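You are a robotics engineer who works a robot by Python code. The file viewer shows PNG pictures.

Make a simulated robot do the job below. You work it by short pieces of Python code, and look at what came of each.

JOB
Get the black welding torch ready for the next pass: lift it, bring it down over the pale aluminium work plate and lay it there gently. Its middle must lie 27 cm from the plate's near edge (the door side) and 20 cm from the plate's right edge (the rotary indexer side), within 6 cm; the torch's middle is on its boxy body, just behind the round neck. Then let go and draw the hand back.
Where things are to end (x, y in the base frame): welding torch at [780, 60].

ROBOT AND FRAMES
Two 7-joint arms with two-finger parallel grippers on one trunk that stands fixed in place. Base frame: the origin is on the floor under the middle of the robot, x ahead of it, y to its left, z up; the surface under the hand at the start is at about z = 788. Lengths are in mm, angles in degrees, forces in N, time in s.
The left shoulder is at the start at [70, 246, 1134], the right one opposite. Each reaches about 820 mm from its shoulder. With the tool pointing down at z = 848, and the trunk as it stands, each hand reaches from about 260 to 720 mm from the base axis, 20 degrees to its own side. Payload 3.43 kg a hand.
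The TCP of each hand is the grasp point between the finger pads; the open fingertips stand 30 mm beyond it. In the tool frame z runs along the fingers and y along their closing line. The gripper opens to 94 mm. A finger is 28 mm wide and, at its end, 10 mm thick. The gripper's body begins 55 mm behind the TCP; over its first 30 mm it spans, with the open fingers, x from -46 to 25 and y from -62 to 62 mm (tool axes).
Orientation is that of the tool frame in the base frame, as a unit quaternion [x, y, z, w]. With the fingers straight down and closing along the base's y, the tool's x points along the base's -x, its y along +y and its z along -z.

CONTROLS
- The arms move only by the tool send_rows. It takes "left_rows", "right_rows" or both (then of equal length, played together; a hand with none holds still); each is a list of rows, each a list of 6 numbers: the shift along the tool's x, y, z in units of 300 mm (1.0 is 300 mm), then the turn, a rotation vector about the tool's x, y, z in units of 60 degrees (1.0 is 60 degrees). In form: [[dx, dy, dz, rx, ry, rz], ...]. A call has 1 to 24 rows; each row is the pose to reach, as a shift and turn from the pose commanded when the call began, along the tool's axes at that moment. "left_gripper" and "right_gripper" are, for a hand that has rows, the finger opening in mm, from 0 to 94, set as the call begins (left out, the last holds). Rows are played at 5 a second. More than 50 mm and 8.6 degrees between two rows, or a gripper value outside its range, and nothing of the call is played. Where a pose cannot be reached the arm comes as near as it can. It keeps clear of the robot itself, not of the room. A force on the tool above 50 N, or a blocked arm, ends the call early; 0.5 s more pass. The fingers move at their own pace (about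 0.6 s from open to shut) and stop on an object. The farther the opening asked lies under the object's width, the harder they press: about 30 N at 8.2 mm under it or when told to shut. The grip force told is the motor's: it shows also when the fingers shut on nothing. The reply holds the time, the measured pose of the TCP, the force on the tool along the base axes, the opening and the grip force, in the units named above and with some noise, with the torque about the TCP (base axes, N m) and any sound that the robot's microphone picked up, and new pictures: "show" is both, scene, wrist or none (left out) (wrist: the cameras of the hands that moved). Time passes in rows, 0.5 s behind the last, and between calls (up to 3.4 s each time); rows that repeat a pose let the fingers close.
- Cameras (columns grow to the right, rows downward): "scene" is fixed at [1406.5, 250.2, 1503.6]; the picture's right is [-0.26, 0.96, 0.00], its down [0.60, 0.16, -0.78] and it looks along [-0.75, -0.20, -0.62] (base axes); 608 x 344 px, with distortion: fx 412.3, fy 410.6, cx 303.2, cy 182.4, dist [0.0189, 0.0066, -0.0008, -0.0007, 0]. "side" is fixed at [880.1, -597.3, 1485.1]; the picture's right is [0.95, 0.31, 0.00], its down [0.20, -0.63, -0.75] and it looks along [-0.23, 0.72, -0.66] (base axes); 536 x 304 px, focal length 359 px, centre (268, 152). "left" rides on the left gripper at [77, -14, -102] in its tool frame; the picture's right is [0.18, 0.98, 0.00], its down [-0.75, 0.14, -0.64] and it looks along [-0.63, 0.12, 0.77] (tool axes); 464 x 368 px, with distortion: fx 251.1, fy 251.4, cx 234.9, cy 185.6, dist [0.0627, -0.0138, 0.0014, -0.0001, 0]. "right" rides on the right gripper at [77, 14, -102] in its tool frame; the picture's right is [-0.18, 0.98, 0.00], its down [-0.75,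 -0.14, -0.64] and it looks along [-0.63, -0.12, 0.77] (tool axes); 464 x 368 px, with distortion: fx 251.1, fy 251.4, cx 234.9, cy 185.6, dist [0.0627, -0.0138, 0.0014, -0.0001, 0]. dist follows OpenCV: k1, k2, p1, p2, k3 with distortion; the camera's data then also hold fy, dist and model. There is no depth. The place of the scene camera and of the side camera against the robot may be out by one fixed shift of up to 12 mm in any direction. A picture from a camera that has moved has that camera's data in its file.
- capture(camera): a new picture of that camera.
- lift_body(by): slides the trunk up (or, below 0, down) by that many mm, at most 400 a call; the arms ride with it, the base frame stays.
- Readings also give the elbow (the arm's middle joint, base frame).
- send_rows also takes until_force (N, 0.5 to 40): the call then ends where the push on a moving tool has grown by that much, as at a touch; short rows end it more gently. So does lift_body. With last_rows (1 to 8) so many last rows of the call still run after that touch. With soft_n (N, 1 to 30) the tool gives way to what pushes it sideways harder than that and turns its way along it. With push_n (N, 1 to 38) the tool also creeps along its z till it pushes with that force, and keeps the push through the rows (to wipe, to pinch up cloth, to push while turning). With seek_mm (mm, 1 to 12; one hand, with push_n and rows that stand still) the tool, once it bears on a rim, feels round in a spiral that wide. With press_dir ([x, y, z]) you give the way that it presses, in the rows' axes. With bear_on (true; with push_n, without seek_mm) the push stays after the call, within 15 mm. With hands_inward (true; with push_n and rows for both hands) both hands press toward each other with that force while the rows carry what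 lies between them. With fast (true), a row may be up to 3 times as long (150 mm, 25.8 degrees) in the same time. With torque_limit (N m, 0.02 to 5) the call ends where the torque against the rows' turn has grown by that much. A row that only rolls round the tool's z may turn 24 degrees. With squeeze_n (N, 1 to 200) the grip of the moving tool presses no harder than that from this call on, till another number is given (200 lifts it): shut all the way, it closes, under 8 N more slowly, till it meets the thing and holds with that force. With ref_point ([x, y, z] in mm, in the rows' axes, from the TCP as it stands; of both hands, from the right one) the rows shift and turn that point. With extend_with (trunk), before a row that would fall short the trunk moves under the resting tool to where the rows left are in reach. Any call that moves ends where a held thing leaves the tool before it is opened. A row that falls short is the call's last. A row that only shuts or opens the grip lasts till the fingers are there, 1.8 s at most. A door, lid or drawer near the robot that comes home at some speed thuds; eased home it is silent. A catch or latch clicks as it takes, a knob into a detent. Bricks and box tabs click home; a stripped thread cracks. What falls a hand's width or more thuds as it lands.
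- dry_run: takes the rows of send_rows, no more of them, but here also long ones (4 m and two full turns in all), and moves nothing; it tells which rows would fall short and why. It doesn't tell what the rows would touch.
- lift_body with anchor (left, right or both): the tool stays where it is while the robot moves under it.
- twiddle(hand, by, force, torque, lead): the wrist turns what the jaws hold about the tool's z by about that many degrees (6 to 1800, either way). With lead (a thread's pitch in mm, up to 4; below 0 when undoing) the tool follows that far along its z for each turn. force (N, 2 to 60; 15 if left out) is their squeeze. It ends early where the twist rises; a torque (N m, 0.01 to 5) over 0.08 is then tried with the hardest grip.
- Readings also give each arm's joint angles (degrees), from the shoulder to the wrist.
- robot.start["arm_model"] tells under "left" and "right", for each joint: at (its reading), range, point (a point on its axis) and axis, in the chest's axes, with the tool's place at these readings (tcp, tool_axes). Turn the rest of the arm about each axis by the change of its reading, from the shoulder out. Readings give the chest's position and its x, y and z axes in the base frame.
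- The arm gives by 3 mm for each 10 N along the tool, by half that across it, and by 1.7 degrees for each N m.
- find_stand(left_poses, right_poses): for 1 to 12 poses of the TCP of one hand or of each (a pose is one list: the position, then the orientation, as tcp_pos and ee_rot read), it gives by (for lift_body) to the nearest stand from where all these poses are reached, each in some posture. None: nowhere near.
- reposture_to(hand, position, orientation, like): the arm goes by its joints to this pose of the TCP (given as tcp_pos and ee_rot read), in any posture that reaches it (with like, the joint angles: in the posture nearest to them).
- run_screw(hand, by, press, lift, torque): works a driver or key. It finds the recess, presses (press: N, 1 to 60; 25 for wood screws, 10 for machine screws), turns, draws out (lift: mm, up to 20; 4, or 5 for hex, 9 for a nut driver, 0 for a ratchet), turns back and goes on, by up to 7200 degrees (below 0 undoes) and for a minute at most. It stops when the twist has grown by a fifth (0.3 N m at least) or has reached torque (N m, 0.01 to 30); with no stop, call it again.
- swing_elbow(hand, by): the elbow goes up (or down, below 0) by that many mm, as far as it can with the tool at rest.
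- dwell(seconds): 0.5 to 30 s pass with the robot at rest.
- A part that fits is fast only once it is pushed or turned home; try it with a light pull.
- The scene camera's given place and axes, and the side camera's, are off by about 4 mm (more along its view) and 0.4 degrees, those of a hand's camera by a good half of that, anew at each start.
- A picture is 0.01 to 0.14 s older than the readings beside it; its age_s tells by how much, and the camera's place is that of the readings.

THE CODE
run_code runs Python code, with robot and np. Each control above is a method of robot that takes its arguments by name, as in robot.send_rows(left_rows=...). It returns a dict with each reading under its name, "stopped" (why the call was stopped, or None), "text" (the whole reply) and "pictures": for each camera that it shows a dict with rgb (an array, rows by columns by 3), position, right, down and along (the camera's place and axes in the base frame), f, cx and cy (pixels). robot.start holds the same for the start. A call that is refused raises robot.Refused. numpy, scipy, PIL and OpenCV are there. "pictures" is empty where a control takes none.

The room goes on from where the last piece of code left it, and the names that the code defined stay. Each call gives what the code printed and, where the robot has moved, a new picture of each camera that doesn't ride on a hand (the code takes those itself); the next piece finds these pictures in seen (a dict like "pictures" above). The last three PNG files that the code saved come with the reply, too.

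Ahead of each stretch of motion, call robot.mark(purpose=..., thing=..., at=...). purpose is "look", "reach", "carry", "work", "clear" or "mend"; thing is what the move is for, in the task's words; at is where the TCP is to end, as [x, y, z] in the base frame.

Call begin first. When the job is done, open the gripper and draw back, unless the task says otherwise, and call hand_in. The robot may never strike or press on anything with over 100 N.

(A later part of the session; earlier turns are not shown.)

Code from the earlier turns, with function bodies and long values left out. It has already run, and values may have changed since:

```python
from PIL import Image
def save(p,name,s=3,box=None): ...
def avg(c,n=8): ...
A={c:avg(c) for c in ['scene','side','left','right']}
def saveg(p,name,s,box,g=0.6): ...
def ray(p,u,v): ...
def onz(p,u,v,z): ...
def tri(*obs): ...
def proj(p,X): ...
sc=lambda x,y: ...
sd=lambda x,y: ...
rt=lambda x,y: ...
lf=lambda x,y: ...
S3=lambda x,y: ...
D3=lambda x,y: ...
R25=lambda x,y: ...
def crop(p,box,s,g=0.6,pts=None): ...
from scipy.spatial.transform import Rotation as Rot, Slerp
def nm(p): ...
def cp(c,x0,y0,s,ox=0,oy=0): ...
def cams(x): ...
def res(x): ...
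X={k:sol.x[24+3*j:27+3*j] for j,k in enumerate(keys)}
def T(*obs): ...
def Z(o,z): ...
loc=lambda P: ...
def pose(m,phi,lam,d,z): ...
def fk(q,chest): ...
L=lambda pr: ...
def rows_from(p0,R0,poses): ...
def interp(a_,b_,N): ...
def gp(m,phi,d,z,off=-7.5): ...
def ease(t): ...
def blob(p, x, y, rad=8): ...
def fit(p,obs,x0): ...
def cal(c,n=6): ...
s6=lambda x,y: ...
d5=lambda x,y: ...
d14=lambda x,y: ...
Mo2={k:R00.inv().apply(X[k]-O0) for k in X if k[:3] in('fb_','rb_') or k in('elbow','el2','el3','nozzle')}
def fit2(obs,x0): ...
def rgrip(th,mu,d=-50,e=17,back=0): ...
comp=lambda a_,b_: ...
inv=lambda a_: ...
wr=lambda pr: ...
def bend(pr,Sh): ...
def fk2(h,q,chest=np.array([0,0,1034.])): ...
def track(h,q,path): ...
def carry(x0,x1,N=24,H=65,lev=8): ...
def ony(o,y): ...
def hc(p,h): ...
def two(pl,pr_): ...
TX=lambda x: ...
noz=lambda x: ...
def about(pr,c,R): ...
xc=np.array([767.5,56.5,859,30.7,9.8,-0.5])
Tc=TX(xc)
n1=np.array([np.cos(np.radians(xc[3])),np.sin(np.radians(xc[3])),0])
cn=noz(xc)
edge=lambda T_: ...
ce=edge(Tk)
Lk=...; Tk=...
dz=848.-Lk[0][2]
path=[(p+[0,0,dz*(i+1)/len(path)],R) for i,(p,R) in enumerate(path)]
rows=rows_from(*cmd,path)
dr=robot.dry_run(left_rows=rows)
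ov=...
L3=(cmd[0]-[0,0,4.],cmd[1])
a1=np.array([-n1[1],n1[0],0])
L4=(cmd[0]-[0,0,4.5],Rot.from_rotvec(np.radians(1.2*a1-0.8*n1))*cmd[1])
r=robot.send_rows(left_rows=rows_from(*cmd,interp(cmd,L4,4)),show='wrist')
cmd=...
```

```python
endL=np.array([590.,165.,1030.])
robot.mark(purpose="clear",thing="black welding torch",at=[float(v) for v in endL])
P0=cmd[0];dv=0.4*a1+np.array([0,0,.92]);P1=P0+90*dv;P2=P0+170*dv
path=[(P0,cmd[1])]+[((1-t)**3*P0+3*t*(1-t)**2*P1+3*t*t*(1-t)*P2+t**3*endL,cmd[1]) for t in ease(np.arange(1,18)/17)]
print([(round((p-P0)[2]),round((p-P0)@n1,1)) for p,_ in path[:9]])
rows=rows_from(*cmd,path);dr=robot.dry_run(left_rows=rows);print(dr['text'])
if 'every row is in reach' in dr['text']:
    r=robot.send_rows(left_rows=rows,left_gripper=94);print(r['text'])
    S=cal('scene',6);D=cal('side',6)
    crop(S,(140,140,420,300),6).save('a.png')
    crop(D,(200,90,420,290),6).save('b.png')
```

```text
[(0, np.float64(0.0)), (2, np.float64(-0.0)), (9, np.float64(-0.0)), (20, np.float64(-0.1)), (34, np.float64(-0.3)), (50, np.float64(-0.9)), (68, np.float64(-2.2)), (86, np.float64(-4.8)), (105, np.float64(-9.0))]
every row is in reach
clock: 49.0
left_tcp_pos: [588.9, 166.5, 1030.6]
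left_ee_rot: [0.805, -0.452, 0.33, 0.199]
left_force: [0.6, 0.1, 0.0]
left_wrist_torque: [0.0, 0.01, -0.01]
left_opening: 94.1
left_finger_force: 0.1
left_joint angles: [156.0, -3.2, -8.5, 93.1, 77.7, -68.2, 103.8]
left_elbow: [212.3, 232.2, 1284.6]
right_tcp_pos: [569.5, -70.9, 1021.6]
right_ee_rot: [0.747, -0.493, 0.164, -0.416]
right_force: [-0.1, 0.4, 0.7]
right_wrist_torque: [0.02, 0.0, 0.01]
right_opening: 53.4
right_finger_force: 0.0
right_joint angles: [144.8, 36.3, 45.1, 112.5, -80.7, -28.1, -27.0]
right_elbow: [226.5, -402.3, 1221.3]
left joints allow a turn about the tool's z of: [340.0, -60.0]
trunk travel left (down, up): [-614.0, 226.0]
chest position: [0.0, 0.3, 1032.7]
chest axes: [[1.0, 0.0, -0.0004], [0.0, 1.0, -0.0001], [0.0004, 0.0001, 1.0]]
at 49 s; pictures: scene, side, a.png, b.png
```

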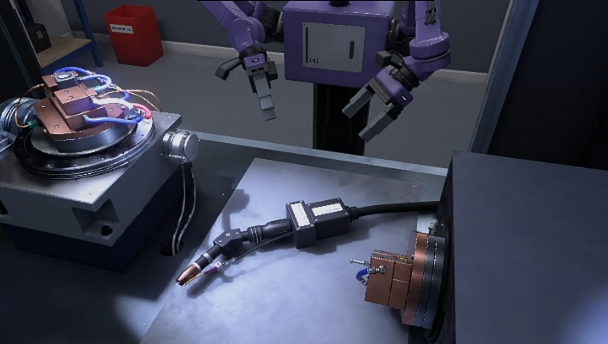

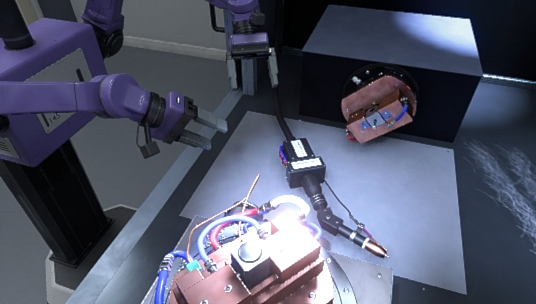

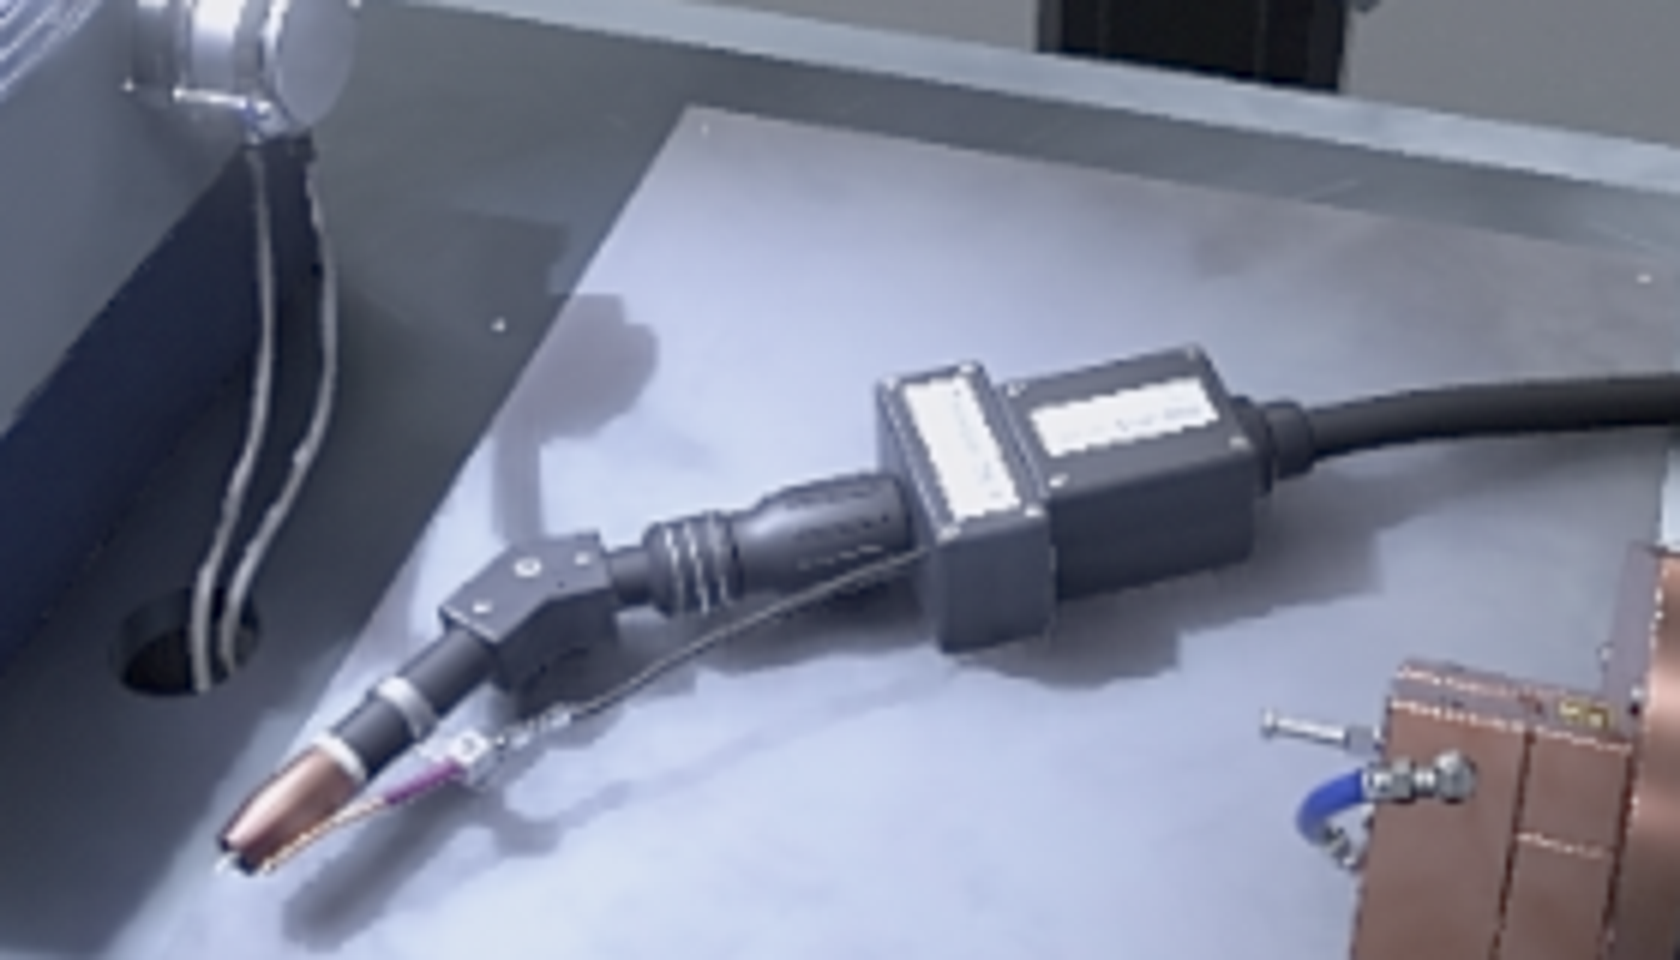

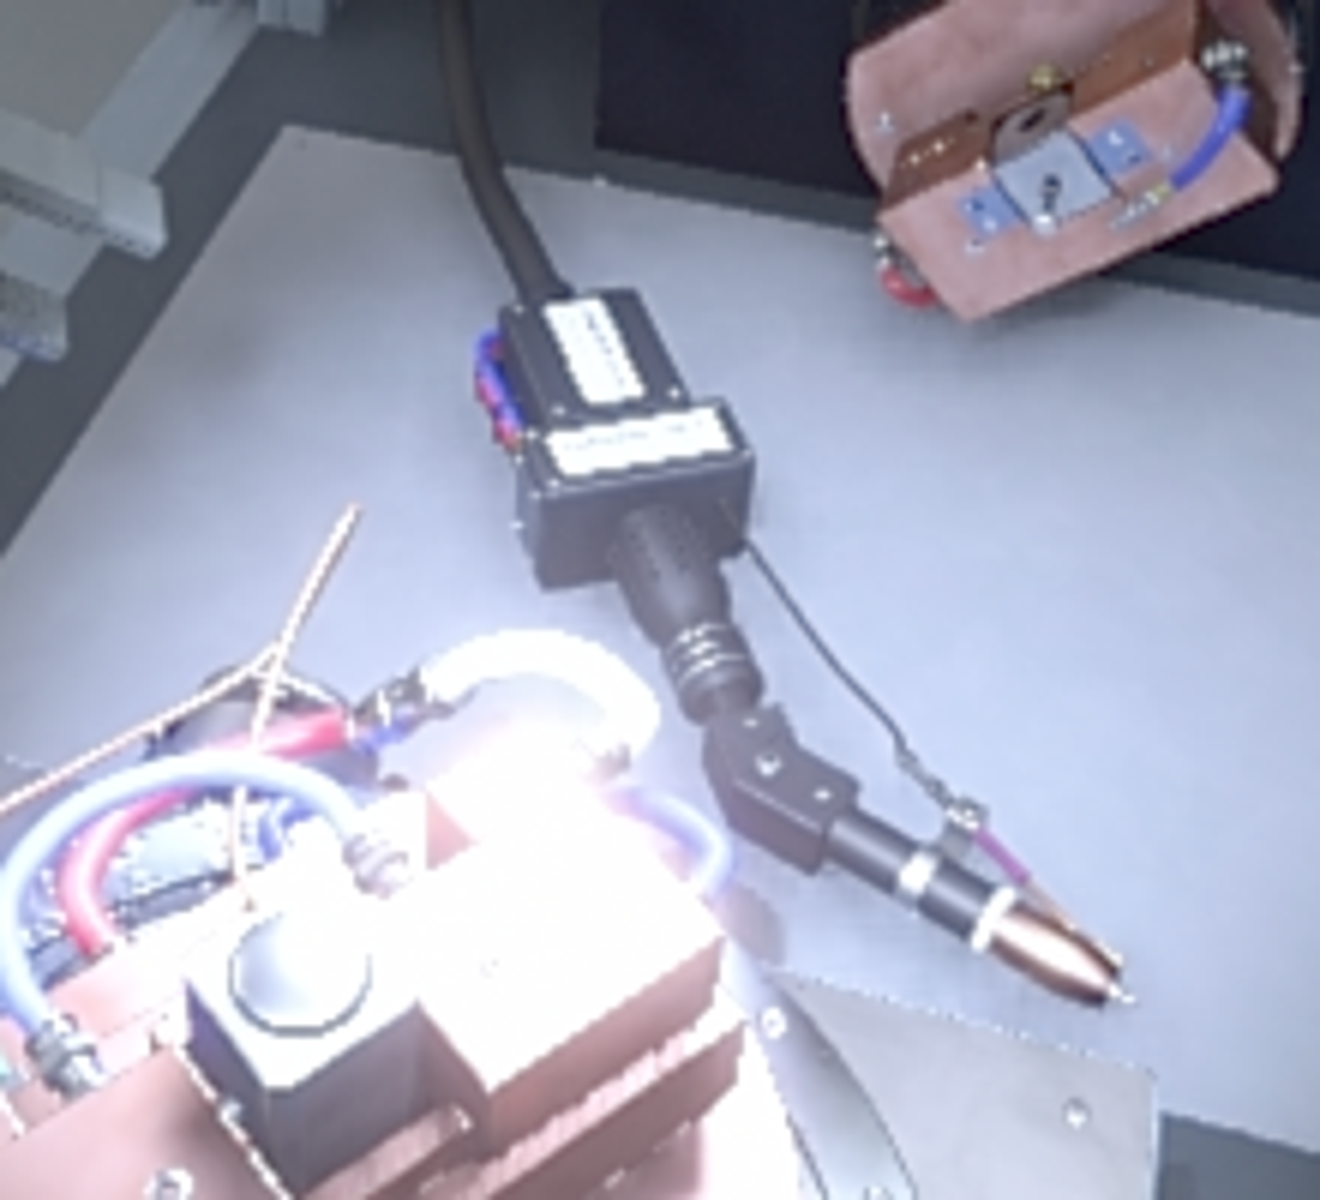

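```python
s6=lambda x,y:(S,140+x/6-.5,140+y/6-.5); d6=lambda x,y:(D,200+x/6-.5,90+y/6-.5)
obs=[('elbow',s6(527,567)),('el2',s6(583,558)),('el3',s6(483,607)),('fb_nf',s6(893,384)),('fb_nr',s6(968,370)),('fb_ff',s6(950,535)),('fb_fr',s6(1033,512)),('rb_nf',s6(1016,389)),('rb_ff',s6(1059,481)),('rb_fr',s6(1238,442)),('rb_nr',s6(1191,353)),
('elbow',d6(768,763)),('el2',d6(750,723)),('el3',d6(822,794)),('rb_nf',d6(559,411)),('rb_ff',d6(675,393))]
xf,e=fit2(obs,[764,62,835,31,0,0]);print(xf.round(1),e)
print('from near edge',xf[0]-X['nr'][0],'from right edge',xf[1]-X['nr'][1],'off [780,60]',np.hypot(xf[0]-780,xf[1]-60),'nozzle',noz(xf).round())
W=Image.new('RGB',(1216,648))
for i,(a_,b_) in enumerate([(A['scene'],A['side']),(S,D)]):
    W.paste(crop(a_,(0,0,608,344),1),(608*i,0));W.paste(crop(b_,(0,0,536,304),1),(608*i,344))
W.save('c.png')
```

```text
[7.622e+02 6.490e+01 8.352e+02 3.160e+01 1.000e-01 2.000e-01] 0.22482911455932011
from near edge 258.0962293570434 from right edge 206.43510117036573 off [780,60] 18.4509540028087 nozzle [ 979. -122.  835.]
at 49 s; pictures: c.png
```

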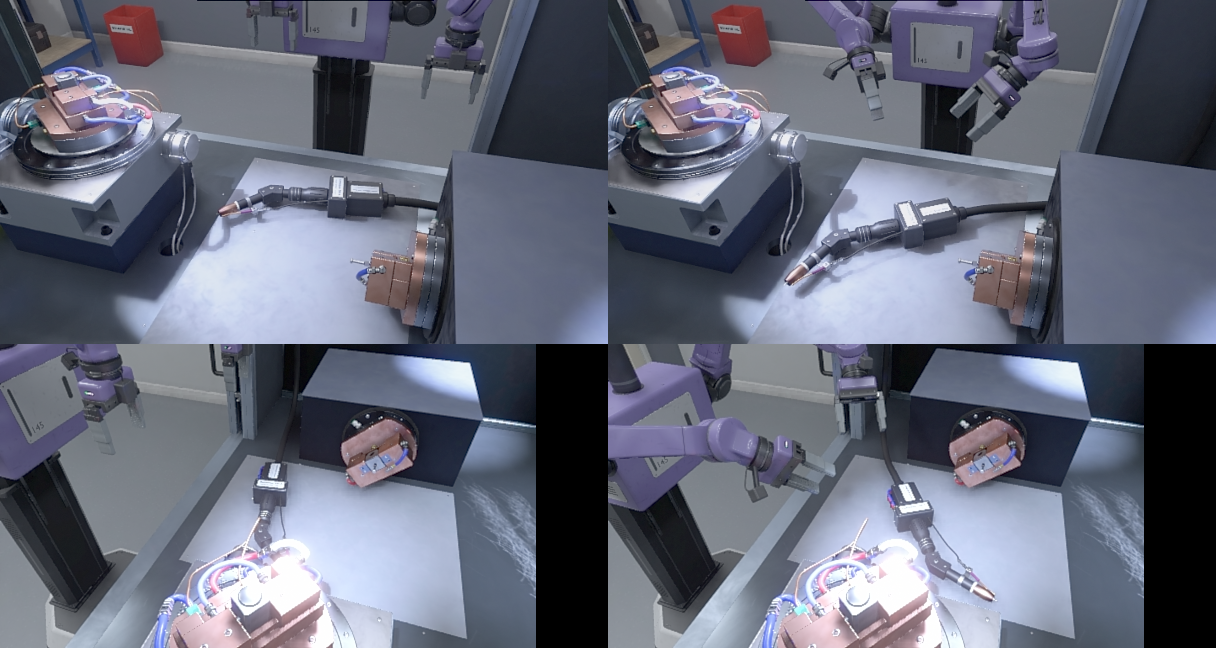

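Request:
hand_in()

```text
Handed in.
```

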